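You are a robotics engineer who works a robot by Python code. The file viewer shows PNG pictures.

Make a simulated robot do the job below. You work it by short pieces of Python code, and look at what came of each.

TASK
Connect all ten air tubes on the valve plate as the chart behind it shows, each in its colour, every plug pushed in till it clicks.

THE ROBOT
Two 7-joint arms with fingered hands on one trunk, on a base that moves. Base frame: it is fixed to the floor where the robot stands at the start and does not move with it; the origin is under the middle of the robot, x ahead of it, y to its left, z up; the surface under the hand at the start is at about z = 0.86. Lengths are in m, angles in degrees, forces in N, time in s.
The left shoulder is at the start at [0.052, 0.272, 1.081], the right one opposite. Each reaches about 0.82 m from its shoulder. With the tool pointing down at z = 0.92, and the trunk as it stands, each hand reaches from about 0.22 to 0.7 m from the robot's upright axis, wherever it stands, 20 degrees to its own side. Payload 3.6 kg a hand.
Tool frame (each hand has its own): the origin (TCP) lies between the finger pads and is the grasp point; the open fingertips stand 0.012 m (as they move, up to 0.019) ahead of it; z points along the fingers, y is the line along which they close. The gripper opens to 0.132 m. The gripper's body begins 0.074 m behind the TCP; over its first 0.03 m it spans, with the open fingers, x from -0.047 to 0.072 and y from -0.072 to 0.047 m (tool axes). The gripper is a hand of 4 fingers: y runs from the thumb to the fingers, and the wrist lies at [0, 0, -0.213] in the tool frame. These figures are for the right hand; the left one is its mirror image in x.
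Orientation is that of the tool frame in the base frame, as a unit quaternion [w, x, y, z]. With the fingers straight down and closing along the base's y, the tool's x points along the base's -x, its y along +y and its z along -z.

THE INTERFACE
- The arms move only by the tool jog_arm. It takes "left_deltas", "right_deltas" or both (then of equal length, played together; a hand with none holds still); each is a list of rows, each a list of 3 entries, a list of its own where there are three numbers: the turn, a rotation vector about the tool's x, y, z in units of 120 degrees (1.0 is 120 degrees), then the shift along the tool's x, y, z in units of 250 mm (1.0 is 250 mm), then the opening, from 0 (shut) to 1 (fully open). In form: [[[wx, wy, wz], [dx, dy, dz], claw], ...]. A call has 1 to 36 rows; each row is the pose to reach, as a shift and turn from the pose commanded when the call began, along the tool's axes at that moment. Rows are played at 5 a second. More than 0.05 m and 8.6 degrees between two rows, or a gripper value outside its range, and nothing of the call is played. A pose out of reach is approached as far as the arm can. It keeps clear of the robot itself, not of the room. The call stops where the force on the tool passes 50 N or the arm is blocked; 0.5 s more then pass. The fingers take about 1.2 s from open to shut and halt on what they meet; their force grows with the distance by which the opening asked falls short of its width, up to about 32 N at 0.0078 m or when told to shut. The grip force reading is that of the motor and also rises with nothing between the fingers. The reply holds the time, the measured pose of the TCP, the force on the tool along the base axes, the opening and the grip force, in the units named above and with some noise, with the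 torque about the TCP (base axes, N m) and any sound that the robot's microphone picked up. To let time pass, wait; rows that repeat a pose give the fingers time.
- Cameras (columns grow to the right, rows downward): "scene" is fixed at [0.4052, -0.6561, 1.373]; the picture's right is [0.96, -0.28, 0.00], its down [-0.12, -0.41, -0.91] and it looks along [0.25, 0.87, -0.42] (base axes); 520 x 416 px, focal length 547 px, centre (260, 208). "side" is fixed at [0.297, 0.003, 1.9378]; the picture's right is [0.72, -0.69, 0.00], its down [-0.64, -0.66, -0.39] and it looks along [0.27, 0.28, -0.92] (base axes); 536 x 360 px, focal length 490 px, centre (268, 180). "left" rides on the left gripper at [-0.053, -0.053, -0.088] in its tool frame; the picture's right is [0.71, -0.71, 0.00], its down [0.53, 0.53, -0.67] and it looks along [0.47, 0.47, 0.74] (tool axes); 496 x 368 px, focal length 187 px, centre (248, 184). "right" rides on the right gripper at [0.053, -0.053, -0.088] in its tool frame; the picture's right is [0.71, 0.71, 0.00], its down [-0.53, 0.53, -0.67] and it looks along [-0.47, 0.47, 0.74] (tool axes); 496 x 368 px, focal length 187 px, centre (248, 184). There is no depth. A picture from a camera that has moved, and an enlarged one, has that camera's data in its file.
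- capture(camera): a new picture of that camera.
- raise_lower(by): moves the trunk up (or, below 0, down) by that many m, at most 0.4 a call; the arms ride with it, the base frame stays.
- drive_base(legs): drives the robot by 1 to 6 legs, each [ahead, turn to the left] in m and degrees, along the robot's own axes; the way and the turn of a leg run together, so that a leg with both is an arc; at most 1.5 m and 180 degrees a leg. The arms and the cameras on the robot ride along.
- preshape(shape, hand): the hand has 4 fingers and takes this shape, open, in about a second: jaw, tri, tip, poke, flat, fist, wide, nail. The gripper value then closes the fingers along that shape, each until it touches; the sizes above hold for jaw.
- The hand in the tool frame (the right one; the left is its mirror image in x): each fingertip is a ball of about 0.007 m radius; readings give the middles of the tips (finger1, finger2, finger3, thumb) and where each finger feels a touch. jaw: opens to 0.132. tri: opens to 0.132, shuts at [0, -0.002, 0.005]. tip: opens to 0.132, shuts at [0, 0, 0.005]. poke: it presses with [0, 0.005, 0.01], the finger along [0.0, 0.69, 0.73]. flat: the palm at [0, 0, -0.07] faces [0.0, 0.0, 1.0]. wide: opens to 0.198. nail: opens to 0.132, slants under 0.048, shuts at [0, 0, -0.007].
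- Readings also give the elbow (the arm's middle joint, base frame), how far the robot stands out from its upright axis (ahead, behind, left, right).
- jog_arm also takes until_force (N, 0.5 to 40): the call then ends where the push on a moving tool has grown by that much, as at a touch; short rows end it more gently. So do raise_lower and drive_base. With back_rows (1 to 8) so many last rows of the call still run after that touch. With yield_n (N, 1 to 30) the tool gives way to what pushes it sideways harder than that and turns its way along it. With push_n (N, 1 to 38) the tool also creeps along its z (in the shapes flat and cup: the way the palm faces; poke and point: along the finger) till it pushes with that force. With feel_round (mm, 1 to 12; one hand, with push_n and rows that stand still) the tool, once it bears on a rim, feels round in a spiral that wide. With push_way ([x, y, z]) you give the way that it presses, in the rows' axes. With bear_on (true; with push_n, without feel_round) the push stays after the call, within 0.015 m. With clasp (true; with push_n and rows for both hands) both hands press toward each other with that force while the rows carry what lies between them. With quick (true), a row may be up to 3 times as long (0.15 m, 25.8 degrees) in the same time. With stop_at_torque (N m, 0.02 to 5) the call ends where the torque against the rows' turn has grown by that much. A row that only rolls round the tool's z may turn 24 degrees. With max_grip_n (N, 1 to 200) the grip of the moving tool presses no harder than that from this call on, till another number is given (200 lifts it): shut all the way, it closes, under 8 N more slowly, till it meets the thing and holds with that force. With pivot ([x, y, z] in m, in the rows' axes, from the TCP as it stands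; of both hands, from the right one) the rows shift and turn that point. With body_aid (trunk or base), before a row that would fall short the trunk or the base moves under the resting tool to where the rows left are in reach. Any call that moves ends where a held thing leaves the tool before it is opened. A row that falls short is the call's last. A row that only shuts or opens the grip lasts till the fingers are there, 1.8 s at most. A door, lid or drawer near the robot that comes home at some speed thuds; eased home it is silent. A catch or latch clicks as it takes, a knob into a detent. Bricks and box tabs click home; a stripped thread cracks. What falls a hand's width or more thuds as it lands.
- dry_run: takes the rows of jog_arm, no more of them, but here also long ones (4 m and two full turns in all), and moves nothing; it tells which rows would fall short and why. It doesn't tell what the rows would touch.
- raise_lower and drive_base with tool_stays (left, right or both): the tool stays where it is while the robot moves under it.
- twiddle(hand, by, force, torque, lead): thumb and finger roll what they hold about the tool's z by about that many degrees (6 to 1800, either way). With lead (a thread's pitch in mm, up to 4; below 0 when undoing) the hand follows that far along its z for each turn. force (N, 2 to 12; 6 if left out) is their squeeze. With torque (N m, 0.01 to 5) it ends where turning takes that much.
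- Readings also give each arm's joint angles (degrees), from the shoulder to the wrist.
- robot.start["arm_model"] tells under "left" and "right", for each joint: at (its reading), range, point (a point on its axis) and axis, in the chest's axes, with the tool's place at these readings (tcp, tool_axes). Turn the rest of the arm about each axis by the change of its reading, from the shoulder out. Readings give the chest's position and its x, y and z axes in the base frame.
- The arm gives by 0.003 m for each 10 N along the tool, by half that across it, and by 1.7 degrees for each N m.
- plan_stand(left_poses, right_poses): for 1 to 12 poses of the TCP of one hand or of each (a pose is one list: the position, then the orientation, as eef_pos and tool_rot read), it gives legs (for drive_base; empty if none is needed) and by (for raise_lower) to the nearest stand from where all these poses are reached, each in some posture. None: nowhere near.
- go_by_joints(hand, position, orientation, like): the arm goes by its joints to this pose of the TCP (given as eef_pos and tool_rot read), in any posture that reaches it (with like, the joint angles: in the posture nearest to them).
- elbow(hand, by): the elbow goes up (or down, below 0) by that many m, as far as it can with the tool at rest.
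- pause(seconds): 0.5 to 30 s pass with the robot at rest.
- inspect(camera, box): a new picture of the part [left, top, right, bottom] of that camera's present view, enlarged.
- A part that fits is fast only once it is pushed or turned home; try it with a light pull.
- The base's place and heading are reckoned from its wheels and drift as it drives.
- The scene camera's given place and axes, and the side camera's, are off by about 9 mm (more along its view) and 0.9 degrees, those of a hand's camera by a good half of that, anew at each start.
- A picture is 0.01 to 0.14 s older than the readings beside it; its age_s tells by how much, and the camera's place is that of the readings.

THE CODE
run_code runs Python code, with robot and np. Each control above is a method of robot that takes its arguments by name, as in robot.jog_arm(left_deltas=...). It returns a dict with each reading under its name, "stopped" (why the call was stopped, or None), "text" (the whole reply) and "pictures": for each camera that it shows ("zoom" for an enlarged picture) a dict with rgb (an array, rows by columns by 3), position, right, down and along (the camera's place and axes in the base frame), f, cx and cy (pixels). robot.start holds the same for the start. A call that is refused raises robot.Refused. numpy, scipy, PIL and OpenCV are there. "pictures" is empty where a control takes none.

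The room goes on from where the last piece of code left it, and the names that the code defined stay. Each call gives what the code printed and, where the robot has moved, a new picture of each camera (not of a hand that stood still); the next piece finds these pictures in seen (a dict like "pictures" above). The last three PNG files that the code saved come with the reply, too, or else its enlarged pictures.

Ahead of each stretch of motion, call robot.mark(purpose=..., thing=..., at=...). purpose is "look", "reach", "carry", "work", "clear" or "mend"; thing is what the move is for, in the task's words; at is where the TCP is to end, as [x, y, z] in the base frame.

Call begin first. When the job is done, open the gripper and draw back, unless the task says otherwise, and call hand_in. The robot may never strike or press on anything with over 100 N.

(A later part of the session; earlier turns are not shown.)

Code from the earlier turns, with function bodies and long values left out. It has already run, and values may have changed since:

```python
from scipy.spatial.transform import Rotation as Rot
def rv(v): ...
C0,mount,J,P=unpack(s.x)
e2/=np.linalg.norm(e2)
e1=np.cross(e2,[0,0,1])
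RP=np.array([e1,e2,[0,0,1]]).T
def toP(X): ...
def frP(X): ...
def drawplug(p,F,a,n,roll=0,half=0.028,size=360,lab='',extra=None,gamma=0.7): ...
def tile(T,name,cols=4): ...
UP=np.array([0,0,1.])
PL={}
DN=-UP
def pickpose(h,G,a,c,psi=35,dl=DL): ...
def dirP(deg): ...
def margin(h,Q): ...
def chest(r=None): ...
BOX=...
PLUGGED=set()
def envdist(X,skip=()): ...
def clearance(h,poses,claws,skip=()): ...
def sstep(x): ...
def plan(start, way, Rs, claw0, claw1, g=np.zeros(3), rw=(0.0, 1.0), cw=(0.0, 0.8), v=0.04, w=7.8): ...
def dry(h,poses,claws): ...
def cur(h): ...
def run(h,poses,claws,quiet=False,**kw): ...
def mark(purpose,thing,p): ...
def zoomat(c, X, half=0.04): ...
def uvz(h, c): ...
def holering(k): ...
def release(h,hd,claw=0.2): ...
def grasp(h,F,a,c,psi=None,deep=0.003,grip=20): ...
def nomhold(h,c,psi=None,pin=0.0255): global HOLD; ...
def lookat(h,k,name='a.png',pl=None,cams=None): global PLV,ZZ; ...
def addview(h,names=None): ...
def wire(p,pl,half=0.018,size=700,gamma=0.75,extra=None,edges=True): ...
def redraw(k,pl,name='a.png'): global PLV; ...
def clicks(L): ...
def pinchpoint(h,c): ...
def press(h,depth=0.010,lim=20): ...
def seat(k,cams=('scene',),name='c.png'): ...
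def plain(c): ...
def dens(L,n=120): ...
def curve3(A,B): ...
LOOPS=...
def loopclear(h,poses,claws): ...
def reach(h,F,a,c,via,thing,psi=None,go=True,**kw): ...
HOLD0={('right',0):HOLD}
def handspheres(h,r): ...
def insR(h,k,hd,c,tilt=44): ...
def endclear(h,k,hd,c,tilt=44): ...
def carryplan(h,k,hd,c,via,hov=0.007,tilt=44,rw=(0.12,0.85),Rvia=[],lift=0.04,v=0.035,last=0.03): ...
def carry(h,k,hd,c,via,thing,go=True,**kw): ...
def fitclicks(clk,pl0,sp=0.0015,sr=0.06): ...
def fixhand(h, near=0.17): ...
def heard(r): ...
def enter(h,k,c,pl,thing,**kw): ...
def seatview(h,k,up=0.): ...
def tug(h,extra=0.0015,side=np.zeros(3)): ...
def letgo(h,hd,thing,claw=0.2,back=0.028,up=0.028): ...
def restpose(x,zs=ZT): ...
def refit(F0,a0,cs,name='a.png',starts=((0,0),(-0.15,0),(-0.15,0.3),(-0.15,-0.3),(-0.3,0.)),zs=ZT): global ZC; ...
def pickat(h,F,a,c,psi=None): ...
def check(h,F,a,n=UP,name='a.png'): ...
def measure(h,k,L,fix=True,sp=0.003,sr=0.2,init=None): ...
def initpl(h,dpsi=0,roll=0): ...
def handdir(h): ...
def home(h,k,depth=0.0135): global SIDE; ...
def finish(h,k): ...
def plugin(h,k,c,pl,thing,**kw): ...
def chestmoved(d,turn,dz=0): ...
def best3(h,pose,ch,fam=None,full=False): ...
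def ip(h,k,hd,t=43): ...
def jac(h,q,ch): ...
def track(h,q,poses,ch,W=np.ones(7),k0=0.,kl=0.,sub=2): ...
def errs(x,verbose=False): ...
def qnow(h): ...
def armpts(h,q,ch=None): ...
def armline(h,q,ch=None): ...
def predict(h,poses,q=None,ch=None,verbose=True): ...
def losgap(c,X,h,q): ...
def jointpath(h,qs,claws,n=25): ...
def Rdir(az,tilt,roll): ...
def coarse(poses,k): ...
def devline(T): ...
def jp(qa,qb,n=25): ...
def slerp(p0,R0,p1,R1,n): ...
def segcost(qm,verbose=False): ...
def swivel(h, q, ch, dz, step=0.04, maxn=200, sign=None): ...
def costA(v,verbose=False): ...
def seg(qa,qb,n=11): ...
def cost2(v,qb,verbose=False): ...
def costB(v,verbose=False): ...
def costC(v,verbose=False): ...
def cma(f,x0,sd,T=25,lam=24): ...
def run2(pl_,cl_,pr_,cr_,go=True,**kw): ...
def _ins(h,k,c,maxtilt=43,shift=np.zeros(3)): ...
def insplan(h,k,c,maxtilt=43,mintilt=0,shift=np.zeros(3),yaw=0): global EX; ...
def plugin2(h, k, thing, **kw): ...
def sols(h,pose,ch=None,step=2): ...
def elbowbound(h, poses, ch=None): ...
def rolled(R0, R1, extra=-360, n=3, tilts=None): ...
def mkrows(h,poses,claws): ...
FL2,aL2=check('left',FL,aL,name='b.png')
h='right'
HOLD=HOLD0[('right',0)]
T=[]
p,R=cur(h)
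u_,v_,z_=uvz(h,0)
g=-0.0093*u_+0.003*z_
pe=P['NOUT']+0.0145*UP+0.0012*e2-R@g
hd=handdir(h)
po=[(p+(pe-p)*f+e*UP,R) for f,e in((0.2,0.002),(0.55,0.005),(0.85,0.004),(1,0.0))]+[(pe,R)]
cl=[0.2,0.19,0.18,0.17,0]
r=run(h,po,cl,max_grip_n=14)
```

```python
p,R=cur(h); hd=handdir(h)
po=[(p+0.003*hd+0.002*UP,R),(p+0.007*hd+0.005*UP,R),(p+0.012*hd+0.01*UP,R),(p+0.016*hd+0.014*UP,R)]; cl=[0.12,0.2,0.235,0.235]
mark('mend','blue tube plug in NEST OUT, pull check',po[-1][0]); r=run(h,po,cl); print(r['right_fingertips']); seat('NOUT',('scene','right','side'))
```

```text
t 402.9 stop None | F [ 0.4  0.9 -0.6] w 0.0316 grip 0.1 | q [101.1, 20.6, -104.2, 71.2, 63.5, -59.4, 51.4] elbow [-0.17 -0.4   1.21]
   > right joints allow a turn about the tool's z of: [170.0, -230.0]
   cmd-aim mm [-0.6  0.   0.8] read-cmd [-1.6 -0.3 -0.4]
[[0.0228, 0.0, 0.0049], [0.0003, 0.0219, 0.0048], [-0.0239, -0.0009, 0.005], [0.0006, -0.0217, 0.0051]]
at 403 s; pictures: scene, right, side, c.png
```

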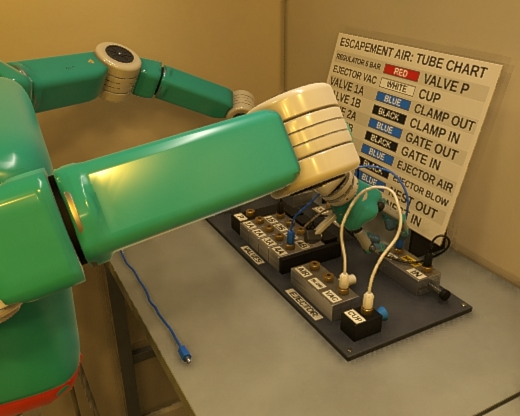

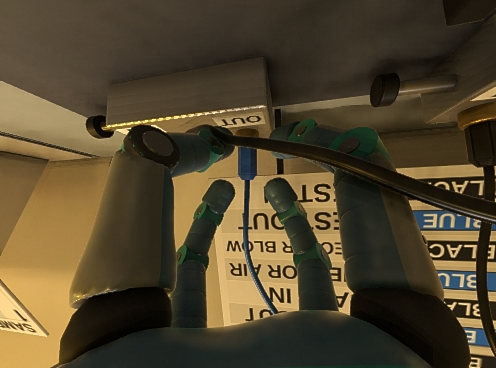

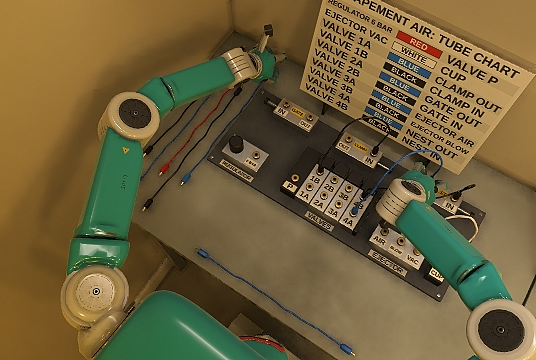

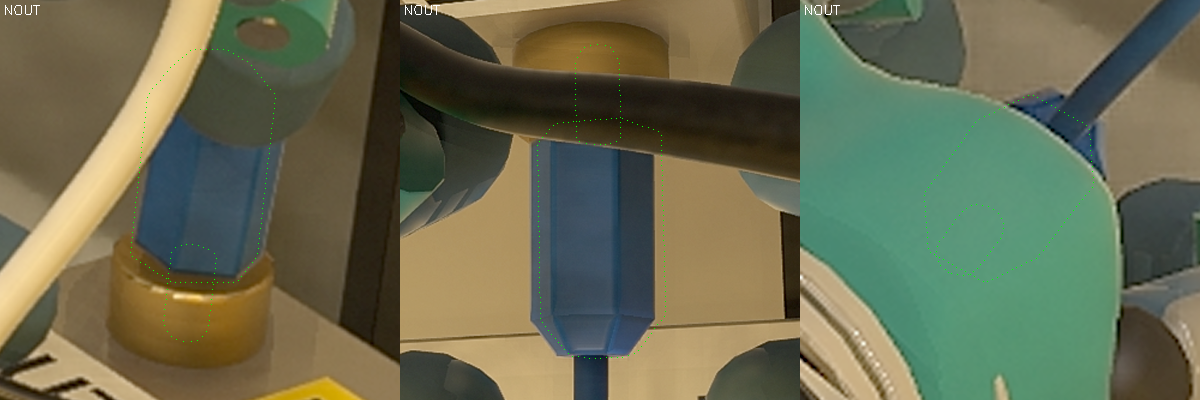

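```python
p,R=cur(h); g=-0.012*u_+0.005*z_
pe=P['NOUT']+0.016*UP+0.0018*e1-0.0005*e2-R@g; print(((pe-p)@RP*1000).round(1))
po=[(p+(pe-p)*f+e*UP,R) for f,e in((0.3,0.002),(0.7,0.003),(1,0.001))]+[(pe,R),(pe,R)]; cl=[0.235,0.235,0.22,0.2,0.095]
print(clearance(h,po,cl,skip=('NOUT',)))
mark('mend','blue tube plug in NEST OUT, pull check',pe); r=run(h,po,cl,max_grip_n=20); print(r['right_fingertips'])
seatview(h,'NOUT'); seat('NOUT',('right',))
```

```text
[ 13.9  -4.  -12.7]
tip 0 block@3, dip 3 block@3, mid 15 block@3
t 405.2 stop None | F [1.1 1.3 1.6] w 0.0161 grip 13.7 | q [99.0, 19.1, -104.2, 66.2, 63.5, -57.4, 48.6] elbow [-0.17 -0.4   1.2 ]
   > right_touch: [-, [-0.0018, 0.0097, 0.0028], [-0.013, 0.0023, 0.0035], -]
   > right joints allow a turn about the tool's z of: [170.0, -220.0]
   cmd-aim mm [-0.4 -0.1  0.3] read-cmd [ 0.8 -0.6  0.7]
[[0.0058, 0.0003, 0.001], [-0.0004, 0.014, 0.0039], [-0.0155, -0.0003, 0.0047], [0.0005, -0.0064, 0.0024]]
at 405 s; pictures: scene, right, side, a.png, c.png
```

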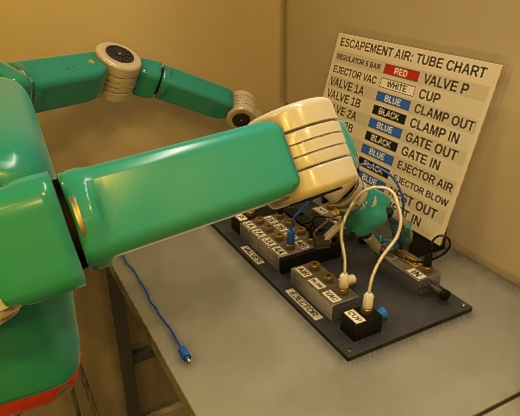

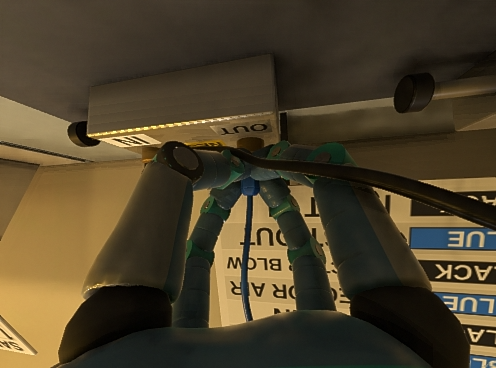

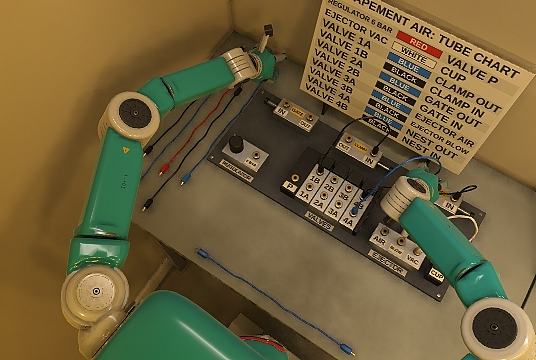

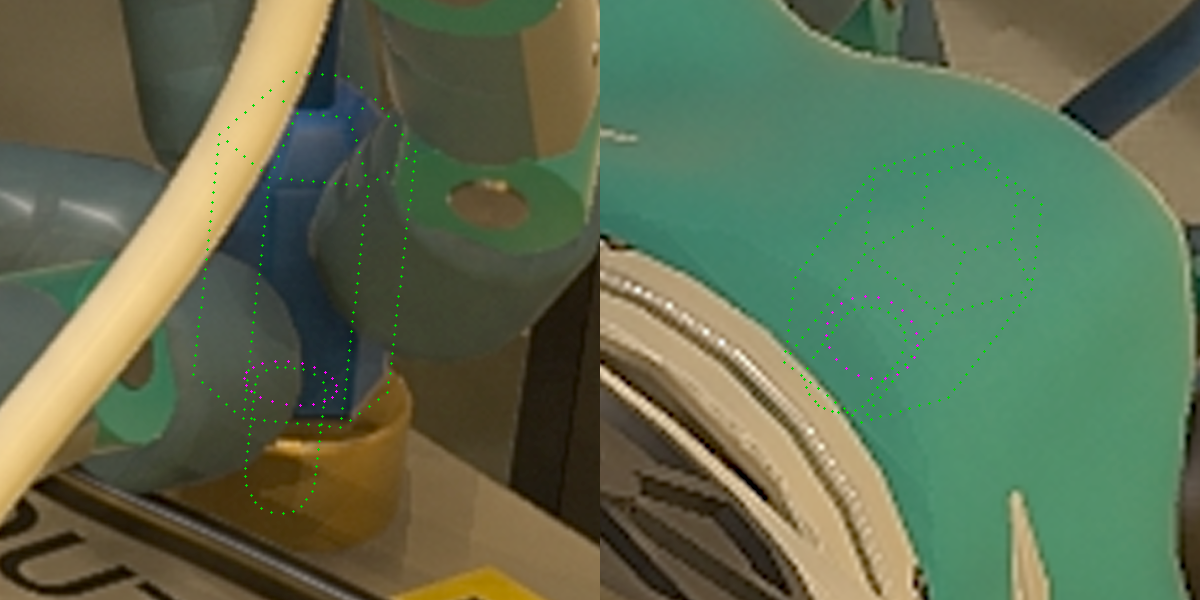

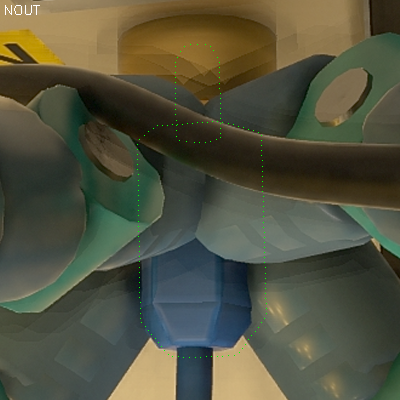

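```python
p,R=cur(h); po=[(p+d*UP,R) for d in(0.001,0.0023,0.0032,0.0035)]
mark('work','blue tube plug in NEST OUT, pull check',po[-1][0]); r=run(h,po,[0.095]*4); print(r['right_fingertips']); seatview(h,'NOUT')
```

```text
t 406.5 stop None | F [ 0.3 -1.1 -3.6] w 0.0131 grip 4.5 | q [99.1, 19.1, -104.0, 66.2, 63.8, -57.6, 48.3] elbow [-0.17 -0.4   1.19]
   > right_touch: [-, [-0.0018, 0.0098, 0.0041], [-0.0128, 0.0025, 0.0041], -]
   > right joints allow a turn about the tool's z of: [170.0, -220.0]
   cmd-aim mm [ 0.1  0.  -0. ] read-cmd [ 0.3  0.3 -2.6]
[[0.0064, -0.0003, 0.0025], [-0.0006, 0.013, 0.0045], [-0.0168, 0.0009, 0.0054], [0.0008, -0.0075, 0.0036]]
at 406 s; pictures: scene, right, side, a.png
```

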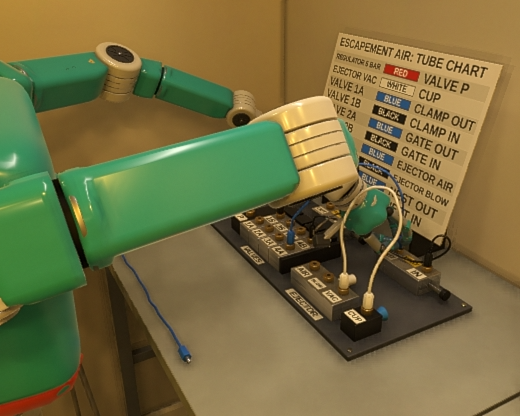

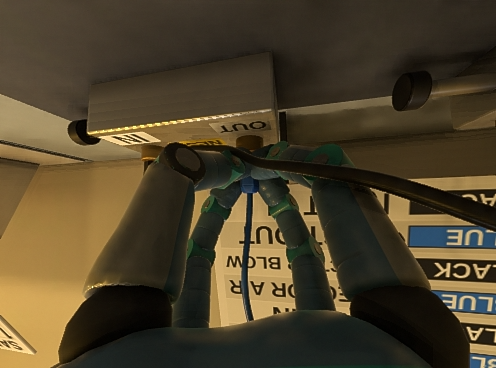

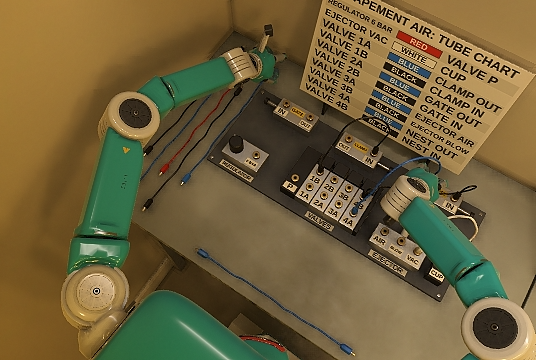

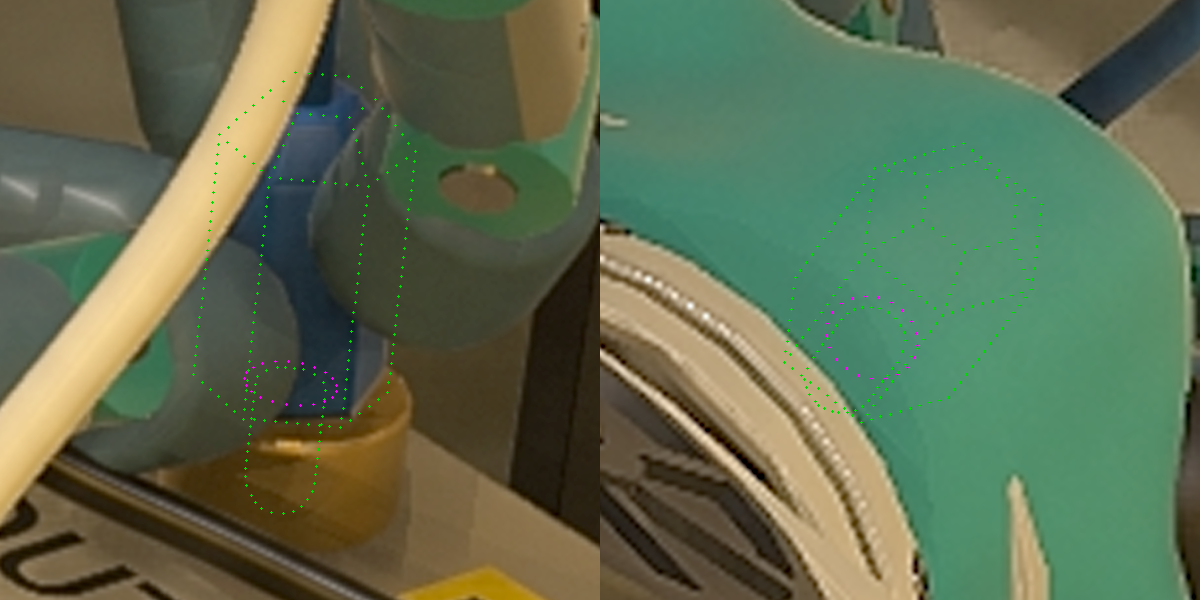

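```python
p,R=cur(h); hd=handdir(h)
po=[(p-d*UP+s*hd,R) for d,s in((0.002,0),(0.0035,0),(0.0035,0),(0.006,0.0004),(0.008,0.0008),(0.010,0.0012),(0.012,0.0015),(0.0135,0.0015),(0.0135,0.0015))]; cl=[0.095,0.07]+[0.045]*7
mark('work','blue tube plug in NEST OUT, press home',po[-1][0]); r=run(h,po,cl,max_grip_n=24,until_force=20); print(r['right_fingertips']); seatview(h,'NOUT')
```

```text
t 408.9 stop None | F [ 2.9  1.  16.5] w 0.0111 grip 21.5 | q [98.5, 19.0, -104.2, 66.5, 61.8, -57.3, 49.8] elbow [-0.17 -0.4   1.19]
   > right_touch: [-, [-0.0025, 0.0097, 0.0036], [-0.013, 0.0027, 0.0046], -]
   > right joints allow a turn about the tool's z of: [170.0, -230.0]
   cmd-aim mm [ 0.1 -0.  -0.3] read-cmd [1.4 1.  9.6]
[[0.0048, -0.0002, 0.0013], [-0.0001, 0.0122, 0.004], [-0.0156, -0.0002, 0.0047], [0.0002, -0.0047, 0.0016]]
at 409 s; pictures: scene, side, a.png
```

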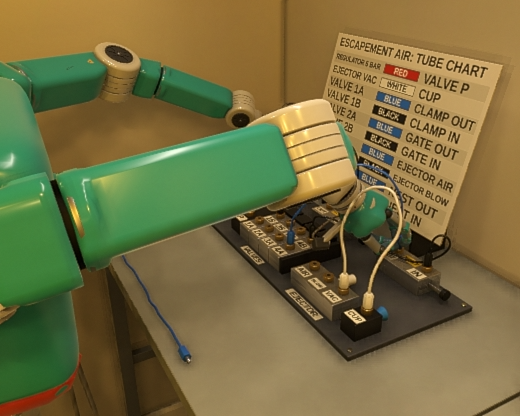

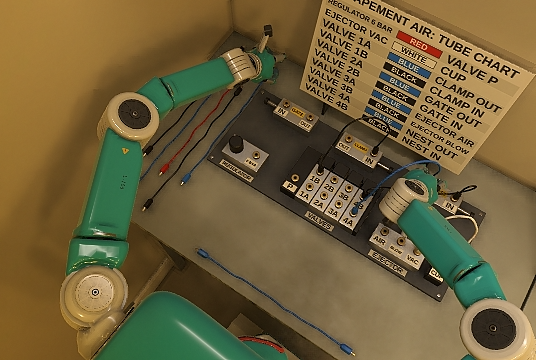

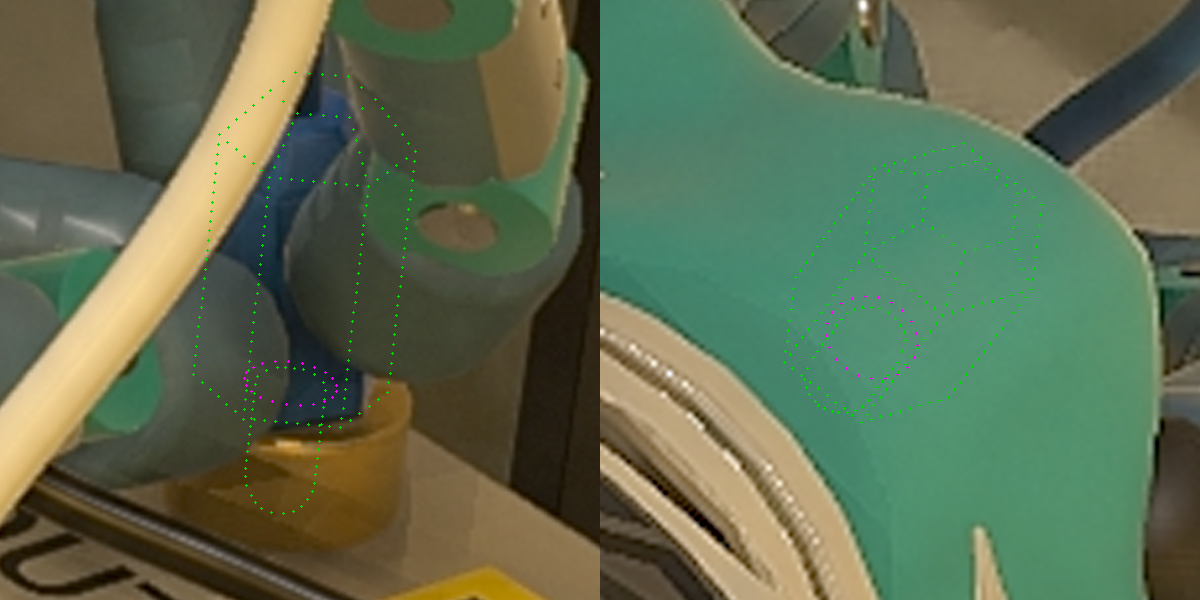

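```python
PLUGGED.add('NOUT')
p,R=cur(h); hd=handdir(h)
po=[(p+0.005*UP-0.0008*hd,R),(p+0.009*UP-0.0013*hd,R),(p+0.0095*UP-0.0013*hd,R),(p+0.012*UP,R),(p+0.018*UP+0.004*hd,R),(p+0.028*UP+0.013*hd,R),(p+0.038*UP+0.023*hd,R),(p+0.043*UP+0.028*hd,R)]; cl=[0.045,0.045,0.15,0.2,0.21,0.21,0.21,0.21]
mark('clear','blue tube plug in NEST OUT',po[-1][0]); r=run(h,po,cl); seat('NOUT',('scene','right','side'))
print('scene cam',toP(C0['scene']['position']).round(2),'side',toP(C0['side']['position']).round(2))
TG={'1A':P['1A'],'REG':P['REG'],'3B':P['3B'],'BLOW':P['BLOW'],'COUT':P['COUT'],'GIN':P['GIN'],'fl':frP([-0.15,0.2,0.87])}
Rp=cur(h)[1]; RF1=pickat(h,*PL['F1l'],0,47)[1]
for nm,R_ in(('same',Rp),('F1l',RF1)):
  for pos in [(-0.2,-0.4,0.96),(-0.25,-0.45,0.95),(-0.15,-0.5,0.95),(-0.2,-0.55,0.95),(-0.1,-0.45,0.94),(-0.28,-0.3,0.95),(-0.1,-0.35,1.3)]:
    po,cl=plan(cur(h),[frP([0.05,-0.2,1.02]),frP([-0.14,-0.19,1.0]),frP(pos)],R_,0.21,0.235,rw=(0.4,1))
    Q=predict(h,po,verbose=False); print(nm,pos,np.degrees(Q[-1]).round().astype(int).tolist(),int(margin(h,Q).min()),{k:round(losgap('scene',X,h,Q[-1]),2) for k,X in TG.items()})
```

```text
t 411.6 stop None | F [ 0.8  0.3 -0.6] w 0.0276 grip 0.0 | q [103.8, 23.0, -103.7, 76.8, 64.3, -61.6, 53.5] elbow [-0.17 -0.41  1.23]
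   > right joints allow a turn about the tool's z of: [170.0, -230.0]
   cmd-aim mm [-0.4  0.1  0.2] read-cmd [ 0.9 -0.5  0.9]
scene cam [-0.44 -0.83  1.38] side [-0.4  -0.16  1.93]
same (-0.2, -0.4, 0.96) [116, 58, -130, 162, 33, -84, 102] -18 {'1A': np.float64(0.04), 'REG': np.float64(0.02), '3B': np.float64(0.07), 'BLOW': np.float64(0.1), 'COUT': np.float64(0.06), 'GIN': np.float64(0.03), 'fl': np.float64(0.01)}
same (-0.25, -0.45, 0.95) [117, 61, -157, 171, 6, -88, 108] -26 {'1A': np.float64(0.03), 'REG': np.float64(0.01), '3B': np.float64(0.05), 'BLOW': np.float64(0.08), 'COUT': np.float64(0.05), 'GIN': np.float64(0.02), 'fl': np.float64(0.02)}
same (-0.15, -0.5, 0.95) [129, 82, -157, 150, 19, -57, 80] -9 {'1A': np.float64(0.02), 'REG': np.float64(0.01), '3B': np.float64(0.04), 'BLOW': np.float64(0.06), 'COUT': np.float64(0.05), 'GIN': np.float64(0.03), 'fl': np.float64(0.03)}
same (-0.2, -0.55, 0.95) [157, 88, -197, 152, 3, -48, 80] -50 {'1A': np.float64(0.07), 'REG': np.float64(0.06), '3B': np.float64(0.08), 'BLOW': np.float64(0.1), 'COUT': np.float64(0.09), 'GIN': np.float64(0.08), 'fl': np.float64(0.03)}
same (-0.1, -0.45, 0.94) [117, 69, -138, 142, 29, -61, 84] 0 {'1A': np.float64(0.01), 'REG': np.float64(0.03), '3B': np.float64(0.03), 'BLOW': np.float64(0.06), 'COUT': np.float64(0.03), 'GIN': np.float64(0.0), 'fl': np.float64(0.03)}
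same (-0.28, -0.3, 0.95) [111, 14, -104, 161, 64, -105, 136] -16 {'1A': np.float64(0.11), 'REG': np.float64(0.07), '3B': np.float64(0.14), 'BLOW': np.float64(0.19), 'COUT': np.float64(0.14), 'GIN': np.float64(0.09), 'fl': np.float64(0.05)}
same (-0.1, -0.35, 1.3) [127, 68, -69, 113, 95, -100, 37] 12 {'1A': np.float64(0.1), 'REG': np.float64(0.08), '3B': np.float64(0.12), 'BLOW': np.float64(0.14), 'COUT': np.float64(0.11), 'GIN': np.float64(0.09), 'fl': np.float64(0.07)}
F1l (-0.2, -0.4, 0.96) [60, 97, -70, 129, 132, -47, 66] 9 {'1A': np.float64(0.09), 'REG': np.float64(0.1), '3B': np.float64(0.07), 'BLOW': np.float64(0.03), 'COUT': np.float64(0.08), 'GIN': np.float64(0.11), 'fl': np.float64(0.1)}
F1l (-0.25, -0.45, 0.95) [69, 109, -90, 132, 140, -47, 48] 1 {'1A': np.float64(0.1), 'REG': np.float64(0.1), '3B': np.float64(0.1), 'BLOW': np.float64(0.07), 'COUT': np.float64(0.11), 'GIN': np.float64(0.12), 'fl': np.float64(0.09)}
F1l (-0.15, -0.5, 0.95) [73, 96, -90, 107, 146, -59, 42] 8 {'1A': np.float64(0.09), 'REG': np.float64(0.1), '3B': np.float64(0.09), 'BLOW': np.float64(0.07), 'COUT': np.float64(0.1), 'GIN': np.float64(0.11), 'fl': np.float64(0.08)}
F1l (-0.2, -0.55, 0.95) [85, 106, -108, 108, 149, -63, 31] 2 {'1A': np.float64(0.09), 'REG': np.float64(0.1), '3B': np.float64(0.09), 'BLOW': np.float64(0.08), 'COUT': np.float64(0.11), 'GIN': np.float64(0.11), 'fl': np.float64(0.09)}
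F1l (-0.1, -0.45, 0.94) [66, 84, -77, 102, 138, -58, 53] 14 {'1A': np.float64(0.1), 'REG': np.float64(0.11), '3B': np.float64(0.1), 'BLOW': np.float64(0.07), 'COUT': np.float64(0.11), 'GIN': np.float64(0.12), 'fl': np.float64(0.09)}
F1l (-0.28, -0.3, 0.95) [55, 87, -66, 151, 95, -37, 110] -6 {'1A': np.float64(0.07), 'REG': np.float64(0.08), '3B': np.float64(0.09), 'BLOW': np.float64(0.09), 'COUT': np.float64(0.12), 'GIN': np.float64(0.12), 'fl': np.float64(0.08)}
F1l (-0.1, -0.35, 1.3) [97, 69, -45, 85, 137, -94, 100] 17 {'1A': np.float64(0.01), 'REG': np.float64(0.02), '3B': np.float64(0.02), 'BLOW': np.float64(0.05), 'COUT': np.float64(0.02), 'GIN': np.float64(0.01), 'fl': np.float64(0.01)}
at 412 s; pictures: scene, right, side, c.png
```

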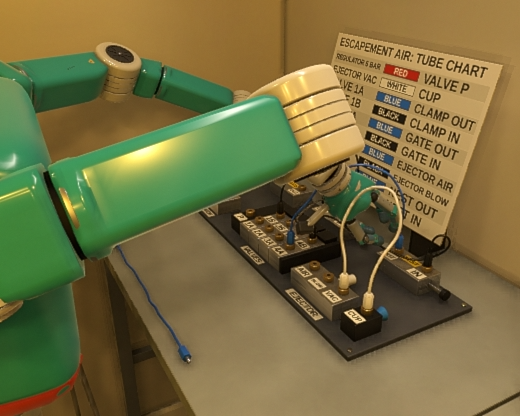

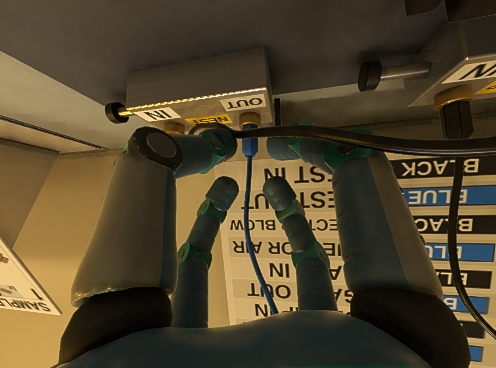

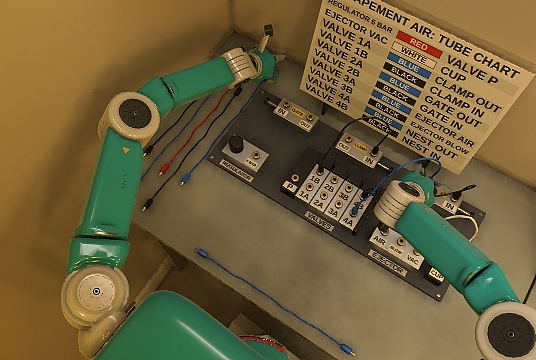

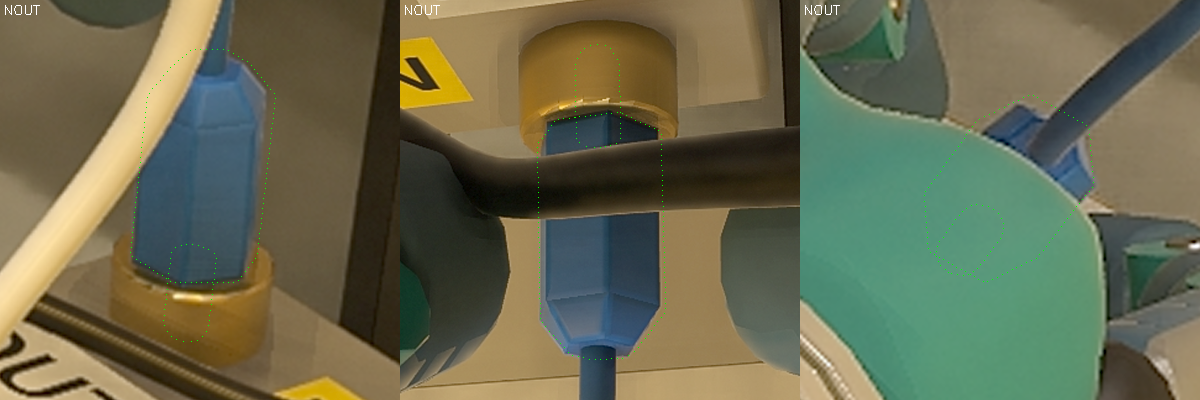

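```python
out=[]
for az in (30,55,80):
  for psi in (25,40):
    R_=pickpose(h,frP([0,0,0.9]),dirP(az),0,psi)[1]
    for pos in [(-0.13,-0.42,0.93),(-0.08,-0.47,0.93),(-0.17,-0.36,0.93),(-0.05,-0.55,0.93)]:
        po,cl=plan(cur(h),[frP([0.06,-0.195,1.03]),frP([-0.13,-0.2,1.0]),frP([-0.16,-0.33,0.96]),frP(pos)],R_,0.21,0.235,rw=(0.35,1))
        Q=predict(h,po,verbose=False); g=[losgap('scene',X,h,Q[-1]) for X in TG.values()]
        print(az,psi,pos,len(po),np.degrees(Q[-1]).round().astype(int).tolist(),int(margin(h,Q).min()),np.round(g,2).tolist(),toP(armpts(h,Q[-1])[1]).round(2))
```

```text
30 25 (-0.13, -0.42, 0.93) 28 [-1, 80, -25, 141, 12, -26, 191] -20 [0.17, 0.19, 0.16, 0.13, 0.19, 0.21, 0.17] [-0.49 -0.72  1.08]
30 25 (-0.08, -0.47, 0.93) 29 [8, 86, -31, 128, 20, -13, 190] -22 [0.18, 0.2, 0.17, 0.12, 0.19, 0.21, 0.16] [-0.47 -0.72  1.11]
30 25 (-0.17, -0.36, 0.93) 27 [0, 69, -31, 151, 6, -42, 186] -15 [0.17, 0.18, 0.18, 0.16, 0.21, 0.21, 0.16] [-0.49 -0.7   1.02]
30 25 (-0.05, -0.55, 0.93) 30 [22, 95, -48, 113, 35, 6, 181] -13 [0.16, 0.17, 0.16, 0.15, 0.18, 0.18, 0.14] [-0.46 -0.72  1.16]
30 40 (-0.13, -0.42, 0.93) 27 [23, 90, -42, 143, 36, -36, 186] -13 [0.11, 0.14, 0.11, 0.09, 0.14, 0.15, 0.14] [-0.44 -0.72  1.14]
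30 40 (-0.08, -0.47, 0.93) 28 [43, 95, -62, 130, 48, -22, 177] -5 [0.13, 0.14, 0.12, 0.07, 0.13, 0.15, 0.12] [-0.43 -0.72  1.18]
30 40 (-0.17, -0.36, 0.93) 26 [20, 74, -39, 153, 28, -58, 187] -15 [0.12, 0.13, 0.14, 0.13, 0.17, 0.17, 0.11] [-0.42 -0.71  1.06]
30 40 (-0.05, -0.55, 0.93) 29 [72, 99, -97, 115, 112, -8, 112] -2 [0.1, 0.1, 0.1, 0.08, 0.11, 0.11, 0.09] [-0.42 -0.71  1.22]
55 25 (-0.13, -0.42, 0.93) 26 [7, 86, -29, 126, 132, -18, 69] 0 [0.19, 0.2, 0.17, 0.13, 0.19, 0.21, 0.16] [-0.47 -0.72  1.11]
55 25 (-0.08, -0.47, 0.93) 27 [25, 89, -47, 111, 161, -25, 43] 0 [0.17, 0.17, 0.17, 0.15, 0.18, 0.19, 0.14] [-0.44 -0.72  1.14]
55 25 (-0.17, -0.36, 0.93) 25 [20, 89, -49, 139, 50, -5, 151] 0 [0.16, 0.18, 0.16, 0.13, 0.19, 0.2, 0.15] [-0.45 -0.72  1.13]
55 25 (-0.05, -0.55, 0.93) 28 [41, 90, -66, 93, 177, -41, 29] -13 [0.15, 0.15, 0.15, 0.14, 0.16, 0.17, 0.12] [-0.42 -0.72  1.16]
55 40 (-0.13, -0.42, 0.93) 25 [56, 97, -78, 131, 109, -15, 103] 1 [0.11, 0.12, 0.11, 0.08, 0.13, 0.13, 0.1] [-0.42 -0.72  1.2 ]
55 40 (-0.08, -0.47, 0.93) 26 [57, 94, -76, 115, 136, -24, 74] 2 [0.12, 0.12, 0.11, 0.09, 0.13, 0.13, 0.1] [-0.41 -0.71  1.19]
55 40 (-0.17, -0.36, 0.93) 24 [41, 91, -61, 143, 60, -23, 151] 0 [0.11, 0.13, 0.11, 0.09, 0.14, 0.15, 0.12] [-0.42 -0.72  1.16]
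55 40 (-0.05, -0.55, 0.93) 28 [61, 93, -83, 97, 156, -37, 52] 1 [0.11, 0.12, 0.11, 0.09, 0.12, 0.13, 0.1] [-0.4  -0.71  1.2 ]
80 25 (-0.13, -0.42, 0.93) 25 [35, 85, -55, 109, 156, -46, 38] 7 [0.16, 0.16, 0.17, 0.14, 0.18, 0.18, 0.13] [-0.41 -0.72  1.13]
80 25 (-0.08, -0.47, 0.93) 26 [46, 82, -64, 91, 161, -58, 33] 2 [0.14, 0.15, 0.15, 0.13, 0.16, 0.17, 0.12] [-0.38 -0.71  1.13]
80 25 (-0.17, -0.36, 0.93) 24 [28, 84, -49, 123, 144, -34, 50] 12 [0.17, 0.18, 0.15, 0.1, 0.17, 0.2, 0.14] [-0.42 -0.72  1.11]
80 25 (-0.05, -0.55, 0.93) 27 [54, 78, -74, 68, 167, -75, 26] -3 [0.13, 0.14, 0.13, 0.12, 0.15, 0.16, 0.11] [-0.35 -0.7   1.13]
80 40 (-0.13, -0.42, 0.93) 24 [52, 89, -68, 115, 139, -42, 58] 9 [0.12, 0.13, 0.12, 0.09, 0.13, 0.14, 0.11] [-0.39 -0.71  1.17]
80 40 (-0.08, -0.47, 0.93) 25 [59, 85, -74, 98, 147, -52, 48] 7 [0.11, 0.12, 0.12, 0.1, 0.13, 0.14, 0.1] [-0.37 -0.7   1.17]
80 40 (-0.17, -0.36, 0.93) 23 [49, 88, -65, 128, 123, -33, 77] 11 [0.12, 0.14, 0.1, 0.05, 0.12, 0.15, 0.11] [-0.39 -0.71  1.16]
80 40 (-0.05, -0.55, 0.93) 26 [65, 82, -83, 77, 156, -66, 35] 4 [0.1, 0.11, 0.1, 0.09, 0.12, 0.13, 0.09] [-0.35 -0.7   1.17]
at 412 s; pictures: none, as the robot has not moved
```

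```python
R_=pickpose(h,frP([0,0,0.9]),dirP(80),0,27)[1]
po,cl=plan(cur(h),[frP([0.075,-0.205,1.015]),frP([-0.13,-0.195,1.0]),frP([-0.165,-0.31,0.96]),frP([-0.16,-0.38,0.935])],R_,0.21,0.235,rw=(0.38,1))
print(len(po),clearance(h,po,cl),loopclear(h,po,cl)); Q=predict(h,po); d=dry(h,po,cl); print(d)
if 'every row' in d:
    mark('clear','blue tube plug in NEST OUT',po[-1][0]); r=run(h,po,cl)
```

```text
24 clear white loop 19 mid@3
   model: end q [33, 87, -53, 120, 148, -37, 48] elbow [-0.42 -0.72  1.13] maxY -0.413 minZ 1.135 margin 10 minq2 24 err 0.0 other arm 0.41 forearm-loop 0.078 white
every row is in reach
t 416.8 stop None | F [-0.3 -0.1  0.4] w 0.0293 grip 0.1 | q [41.8, 89.1, -64.0, 121.0, 155.0, -34.7, 41.4] elbow [-0.41 -0.72  1.15]
   > right joints allow a turn about the tool's z of: [140.0, -250.0]
   cmd-aim mm [ 0.3 -0.2 -0.2] read-cmd [ 0.   0.6 -0.5]
at 417 s; pictures: scene, right, side
```

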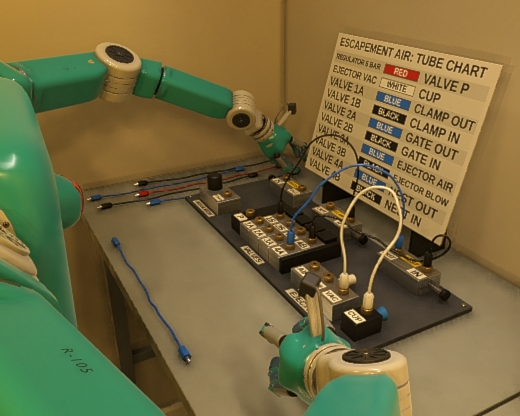

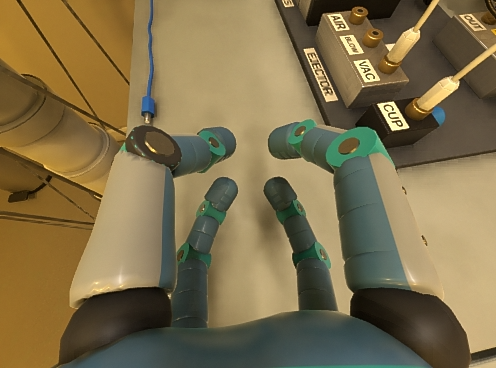

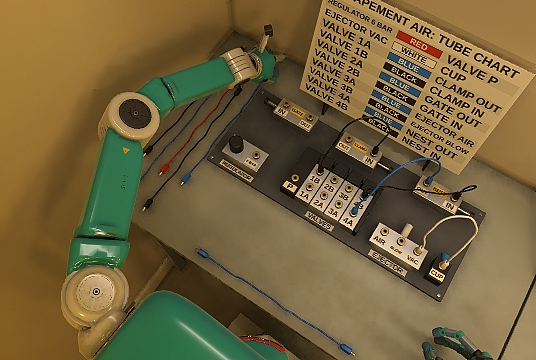

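```python
LOOPS['4A']=curve3([(291,230),(294,219),(304,204),(322,185),(345,170),(368,165),(388,172),(401,190),(404,212),(401,234)],[(356,204),(364,198),(378,187),(395,172),(412,162),(428,158),(438,163),(436,172),(429,180)])
print(toP(LOOPS['4A'])[::3].round(3).tolist())
LOOPS['4B']=dens(np.array([frP(v) for v in [(0.046,-0.114,0.935),(0.052,-0.12,0.955),(0.08,-0.15,0.95),(0.13,-0.21,0.925),(0.165,-0.28,0.922),(0.19,-0.31,0.945),(0.17,-0.295,0.965),(0.156,-0.285,0.935)]]),30)
h='left'; ch=chest()
for X in (-0.12,-0.16,-0.2):
  for Y in (0.14,0.2,0.26):
    s=''
    for yw in (95,115,135,155,175):
        F_=frP([X,Y,0.8662]); pp=pickat(h,F_,dirP(yw),0,50); b=best3(h,pp,ch,-1,True)
        S,nm=handspheres(h,0.0225); d,w=envdist(pp[0]+S[:,:3]@pp[1].T); d=d-S[:,3]; dd=min([d_ for d_,w_ in zip(d,w) if w_!='table']+[0.099])
        s+=' | %d: %s c%d'%(yw,'--' if b==-1 else 'm%d q3=%d Y%.2f'%(b[0],b[1][2],b[2][1]),dd*1000)
    print(X,Y,s)
print(BOX)
```

```text
[[0.008, -0.109, 0.933], [0.014, -0.118, 0.969], [0.032, -0.129, 0.999], [0.052, -0.139, 1.023], [0.077, -0.151, 1.042], [0.103, -0.167, 1.052], [0.127, -0.188, 1.048], [0.139, -0.21, 1.031], [0.158, -0.212, 0.995], [0.157, -0.219, 0.961]]
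-0.12 0.14  | 95: m27 q3=-120 Y0.20 c49 | 115: m27 q3=-120 Y0.21 c9 | 135: m27 q3=-120 Y0.22 c6 | 155: m27 q3=-120 Y0.24 c6 | 175: m27 q3=-120 Y0.27 c7
-0.12 0.2  | 95: m27 q3=-120 Y0.26 c51 | 115: m27 q3=-120 Y0.26 c9 | 135: m26 q3=-120 Y0.27 c6 | 155: m26 q3=-120 Y0.28 c2 | 175: m27 q3=-120 Y0.30 c3
-0.12 0.26  | 95: m26 q3=-120 Y0.32 c51 | 115: m26 q3=-120 Y0.31 c9 | 135: m25 q3=-120 Y0.31 c6 | 155: m24 q3=-120 Y0.32 c12 | 175: m25 q3=-120 Y0.33 c10
-0.16 0.14  | 95: m24 q3=-120 Y0.21 c99 | 115: m27 q3=-120 Y0.22 c92 | 135: m27 q3=-120 Y0.24 c52 | 155: m27 q3=-112 Y0.28 c41 | 175: m31 q3=-112 Y0.30 c42
-0.16 0.2  | 95: m19 q3=-120 Y0.27 c99 | 115: m27 q3=-120 Y0.27 c94 | 135: m27 q3=-120 Y0.29 c49 | 155: m27 q3=-120 Y0.30 c41 | 175: m27 q3=-120 Y0.33 c38
-0.16 0.26  | 95: m17 q3=-128 Y0.31 c99 | 115: m26 q3=-120 Y0.33 c80 | 135: m26 q3=-120 Y0.33 c49 | 155: m18 q3=-128 Y0.33 c43 | 175: m10 q3=-136 Y0.33 c46
-0.2 0.14  | 95: m17 q3=-128 Y0.17 c99 | 115: m25 q3=-120 Y0.22 c99 | 135: m27 q3=-112 Y0.26 c99 | 155: m30 q3=-112 Y0.29 c90 | 175: m34 q3=-112 Y0.32 c75
-0.2 0.2  | 95: m12 q3=-128 Y0.25 c99 | 115: m20 q3=-120 Y0.28 c99 | 135: m27 q3=-120 Y0.30 c99 | 155: m27 q3=-120 Y0.32 c74 | 175: m18 q3=-128 Y0.33 c63
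-0.2 0.26  | 95: m9 q3=-136 Y0.30 c99 | 115: m18 q3=-128 Y0.32 c99 | 135: m18 q3=-128 Y0.33 c83 | 155: m10 q3=-136 Y0.33 c67 | 175: m2 q3=-144 Y0.33 c68
[(-0.058, 0.18, -0.366, 0.252, 0.87), (-0.031, 0.02, 0.127, 0.22, 0.9), (-0.022, 0.01, 0.182, 0.214, 0.931), (-0.033, 0.1, -0.142, 0.058, 0.9), (0.06, 0.1, -0.132, 0.02, 0.904), (-0.031, 0.018, -0.291, -0.171, 0.9), (0.018, 0.048, -0.24, -0.222, 0.895), (-0.031, 0.035, -0.347, -0.31, 0.9), (0.122, 0.17, 0.076, 0.18, 0.9), (0.135, 0.16, 0.18, 0.22, 0.895), (0.122, 0.17, -0.099, 0.006, 0.9), (0.135, 0.16, -0.14, -0.099, 0.895), (0.122, 0.17, -0.303, -0.198, 0.9), (0.135, 0.16, -0.345, -0.303, 0.895)]
at 417 s; pictures: none, as the robot has not moved
```

```python
from scipy.ndimage import gaussian_filter1d as gf1
def Rg(h,az,tilt,gam): return pickpose(h,np.zeros(3),dirP(az),0,90-tilt)[1]@rv([0,0,np.radians(gam)])
def plank(keys,claw0,claw1,g=np.zeros(3),cw=(0.,0.6),v=0.042,w=8.0,sm=0.9):
    # keys: (world point of the tool point g, orientation); corners are rounded
    X=[];Qs=[]
    for (p0,R0),(p1,R1) in zip(keys[:-1],keys[1:]):
        vv=Rot.from_matrix(R1@R0.T).as_rotvec(); m=np.hypot(np.linalg.norm((p1-R1@g)-(p0-R0@g))/v,np.degrees(np.linalg.norm(vv))/w); n=max(1,int(m*20))
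        for s in np.arange(n)/n: X.append(p0+s*(p1-p0)); Qs.append(Rot.from_matrix(rv(s*vv)@R0).as_quat())
    X.append(keys[-1][0]); Qs.append(Rot.from_matrix(keys[-1][1]).as_quat()); X=np.array(X); Qs=np.array(Qs)
    for i in range(1,len(Qs)):
        if Qs[i]@Qs[i-1]<0: Qs[i]*=-1
    A=np.c_[X,Qs]; N=len(A); E=np.vstack([2*A[0]-A[:0:-1],A,2*A[-1]-A[-2::-1]]); A1=gf1(E,sm*20,axis=0)[N-1:2*N-1]; A0=gf1(E,6,axis=0)[N-1:2*N-1]
    wt=sstep(np.clip(np.minimum(np.arange(N),np.arange(N)[::-1])/60,0,1))[:,None]; A=wt*A1+(1-wt)*A0
    RR=Rot.from_quat(A[:,3:]); TP=A[:,:3]-RR.apply(g)
    mm=np.r_[0,np.cumsum(np.hypot(np.linalg.norm(np.diff(TP,axis=0),axis=1)/v,np.degrees((RR[1:]*RR[:-1].inv()).magnitude())/w)+1e-9)]
    n=int(np.ceil(mm[-1]+1.6)); sp=np.minimum(np.minimum(np.arange(1,n+1)*0.45,np.arange(n,0,-1)*0.33),1.0); tt=np.cumsum(sp)/sp.sum(); si=np.interp(tt*mm[-1],mm,np.arange(N))
    B=np.stack([np.interp(si,np.arange(N),A[:,j]) for j in range(7)],1); Rm=Rot.from_quat(B[:,3:]).as_matrix()
    return [(B[i,:3]-Rm[i]@g,Rm[i]) for i in range(n)],list(claw0+(claw1-claw0)*np.clip((tt-cw[0])/(cw[1]-cw[0]),0,1))
def evalp(h,po,cl,skip=2,q=None,dr=True):
    st=np.max([(np.linalg.norm(b[0]-a_[0]),np.degrees(Rot.from_matrix(b[1]@a_[1].T).magnitude())) for a_,b in zip(po[:-1],po[1:])],0)
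    print(len(po),'rows, step',st.round(3),clearance(h,po[skip:],cl[skip:]),'|',loopclear(h,po,cl)); Q=predict(h,po,q); eb=elbowbound(h,po)
    d=dry(h,po,cl) if dr else ''; print('   elbow bound Y %.3f@%d |'%(eb[:,0].max(),eb[:,0].argmax()),d[:220]); return Q,'every row' in d
h='left'; nomhold('left',0,50); HOLD0[('left',0)]=HOLD
print(np.abs(Rg(h,10,42,180)-insR(h,'1A',dirP(190),0,42)).max())
pp=pickat(h,FL2,aL2,0,45); t0=pp[0]+pp[1]@HOLD[0]
def K(h,L): return [(frP(x[:3]),Rg(h,*x[3:])) for x in L]
keysL5=K(h,[(0.14,0.24,1.01,20,30,50),(0.02,0.16,1.05,70,24,155),(-0.015,0.045,0.99,40,36,175)])+[(P['1A']+0.035*UP,Rg(h,10,42,180)),(P['1A']+0.007*UP,Rg(h,10,42,180))]
po,cl=plank([(t0,pp[1]),(t0+0.035*UP,pp[1])]+keysL5,0,0,g=HOLD[0]); Q,ok=evalp(h,po,cl); print(np.degrees(Q[::4]).round())
print([round(float(np.linalg.norm(p+R@(HOLD[0]-0.034*HOLD[1])-frP([-0.112,0.263,0.866]))),2) for p,R in po[::2]])
```

```text
1.1102230246251565e-16
30 rows, step [0.028 7.283] tip 18 1A@27 | loops clear
   model: end q [105, 43, -109, 120, 51, -74, 79] elbow [-0.15  0.21  1.26] maxY 0.342 minZ 1.155 margin 2 minq2 43 err 0.1 other arm 0.38 forearm-loop 0.182 4A
   elbow bound Y 0.360@6 | every row is in reach
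[[  80.   55.  -99.   56.   83.  -25.  170.]
 [  93.   67. -101.   77.   82.  -46.  160.]
 [ 103.   70. -101.   89.   86.  -66.  142.]
 [ 108.   67. -100.   92.   91.  -81.  120.]
 [ 111.   61.  -99.   97.   94.  -93.  104.]
 [ 111.   54. -100.  108.   85.  -90.   97.]
 [ 110.   47. -102.  116.   73.  -85.   87.]
 [ 107.   44. -108.  121.   53.  -74.   78.]]
[0.34, 0.32, 0.29, 0.27, 0.26, 0.26, 0.26, 0.26, 0.26, 0.26, 0.27, 0.28, 0.29, 0.3, 0.3]
at 417 s; pictures: scene, side
```

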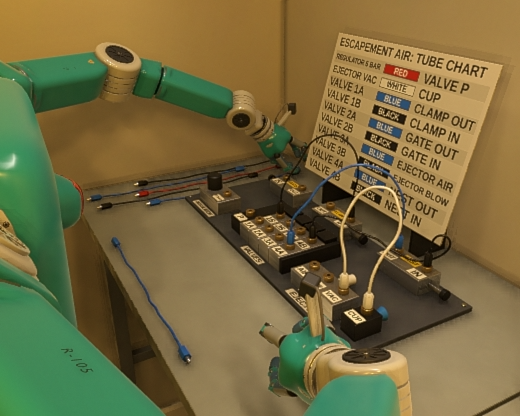

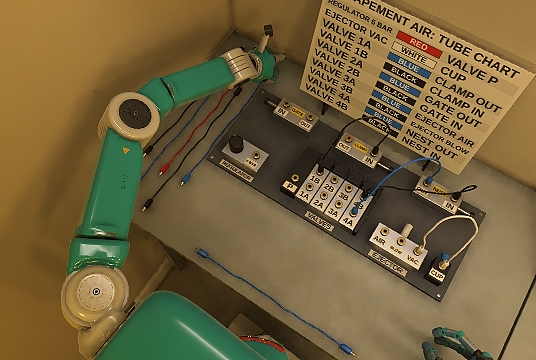

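```python
keysL5=K(h,[(0.17,0.235,0.99,35,20,60),(0.03,0.155,1.05,75,22,160),(-0.015,0.045,0.99,40,36,175)])+[(P['1A']+0.035*UP,Rg(h,10,42,180)),(P['1A']+0.007*UP,Rg(h,10,42,180))]
po,cl=plank([(t0,pp[1]),(t0+0.03*UP,pp[1])]+keysL5,0,0,g=HOLD[0]); Q,ok=evalp(h,po,cl)
def grasp(h,F,a,c,psi=None,deep=0.002,grip=20):
    p,R=pickat(h,F,a,c,psi)
    po=[(p+0.009*UP,R),(p+0.003*UP,R),(p-0.001*UP,R),(p-0.002*UP,R)]; cl=[0.235]*4
    for f,c_ in((0.33,0.18),(0.66,0.12),(1,0.06),(1,0),(1,0)): po.append((p-(0.002+deep*f)*UP,R)); cl.append(c_)
    r=run(h,po,cl,max_grip_n=grip); print('   tips',r[h+'_fingertips']); return r
print('time before',robot.dry_run(left_deltas=[[[0,0,0],[0,0,0],0.235]]).get('time_s'))
FL2,aL2=check('left',FL2,aL2)
mark('reach','blue tube for VALVE 1A, first plug',pp[0]); r=grasp(h,FL2,aL2,0,psi=45)
```

```text
30 rows, step [0.024 7.322] tip 18 1A@27 | loops clear
   model: end q [105, 44, -109, 120, 51, -74, 79] elbow [-0.15  0.22  1.26] maxY 0.313 minZ 1.155 margin 2 minq2 44 err 0.0 other arm 0.38 forearm-loop 0.182 4A
   elbow bound Y 0.324@2 | every row is in reach
time before None
   moved mm [0.2 0.1 0. ] deg 0.1 score 0.332
t 433.4 stop None | F [0.8 0.4 0.1] w 0.023 grip 19.9 | q [78.2, 53.9, -99.7, 54.1, 81.3, -23.2, 172.3] elbow [-0.18  0.3   1.15]
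   > left_mean force: [-0.64, 0.1, -0.25]
   > left_touch: [-, [0.004, 0.0117, 0.0072], [0.0105, 0.0041, 0.0067], -]
   > right_mean force: [-0.03, -0.3, 0.46]
   > left joints allow a turn about the tool's z of: [340.0, 0.0]
   cmd-aim mm [ 0.3  0.  -0. ] read-cmd [-0.   0.4  1.2]
   tips [[-0.0024, 0.0001, -0.0021], [0.0003, 0.014, 0.0024], [0.0125, 0.0, 0.0016], [0.0001, -0.0082, 0.0002]]
at 434 s; pictures: scene, left, side, a.png
```

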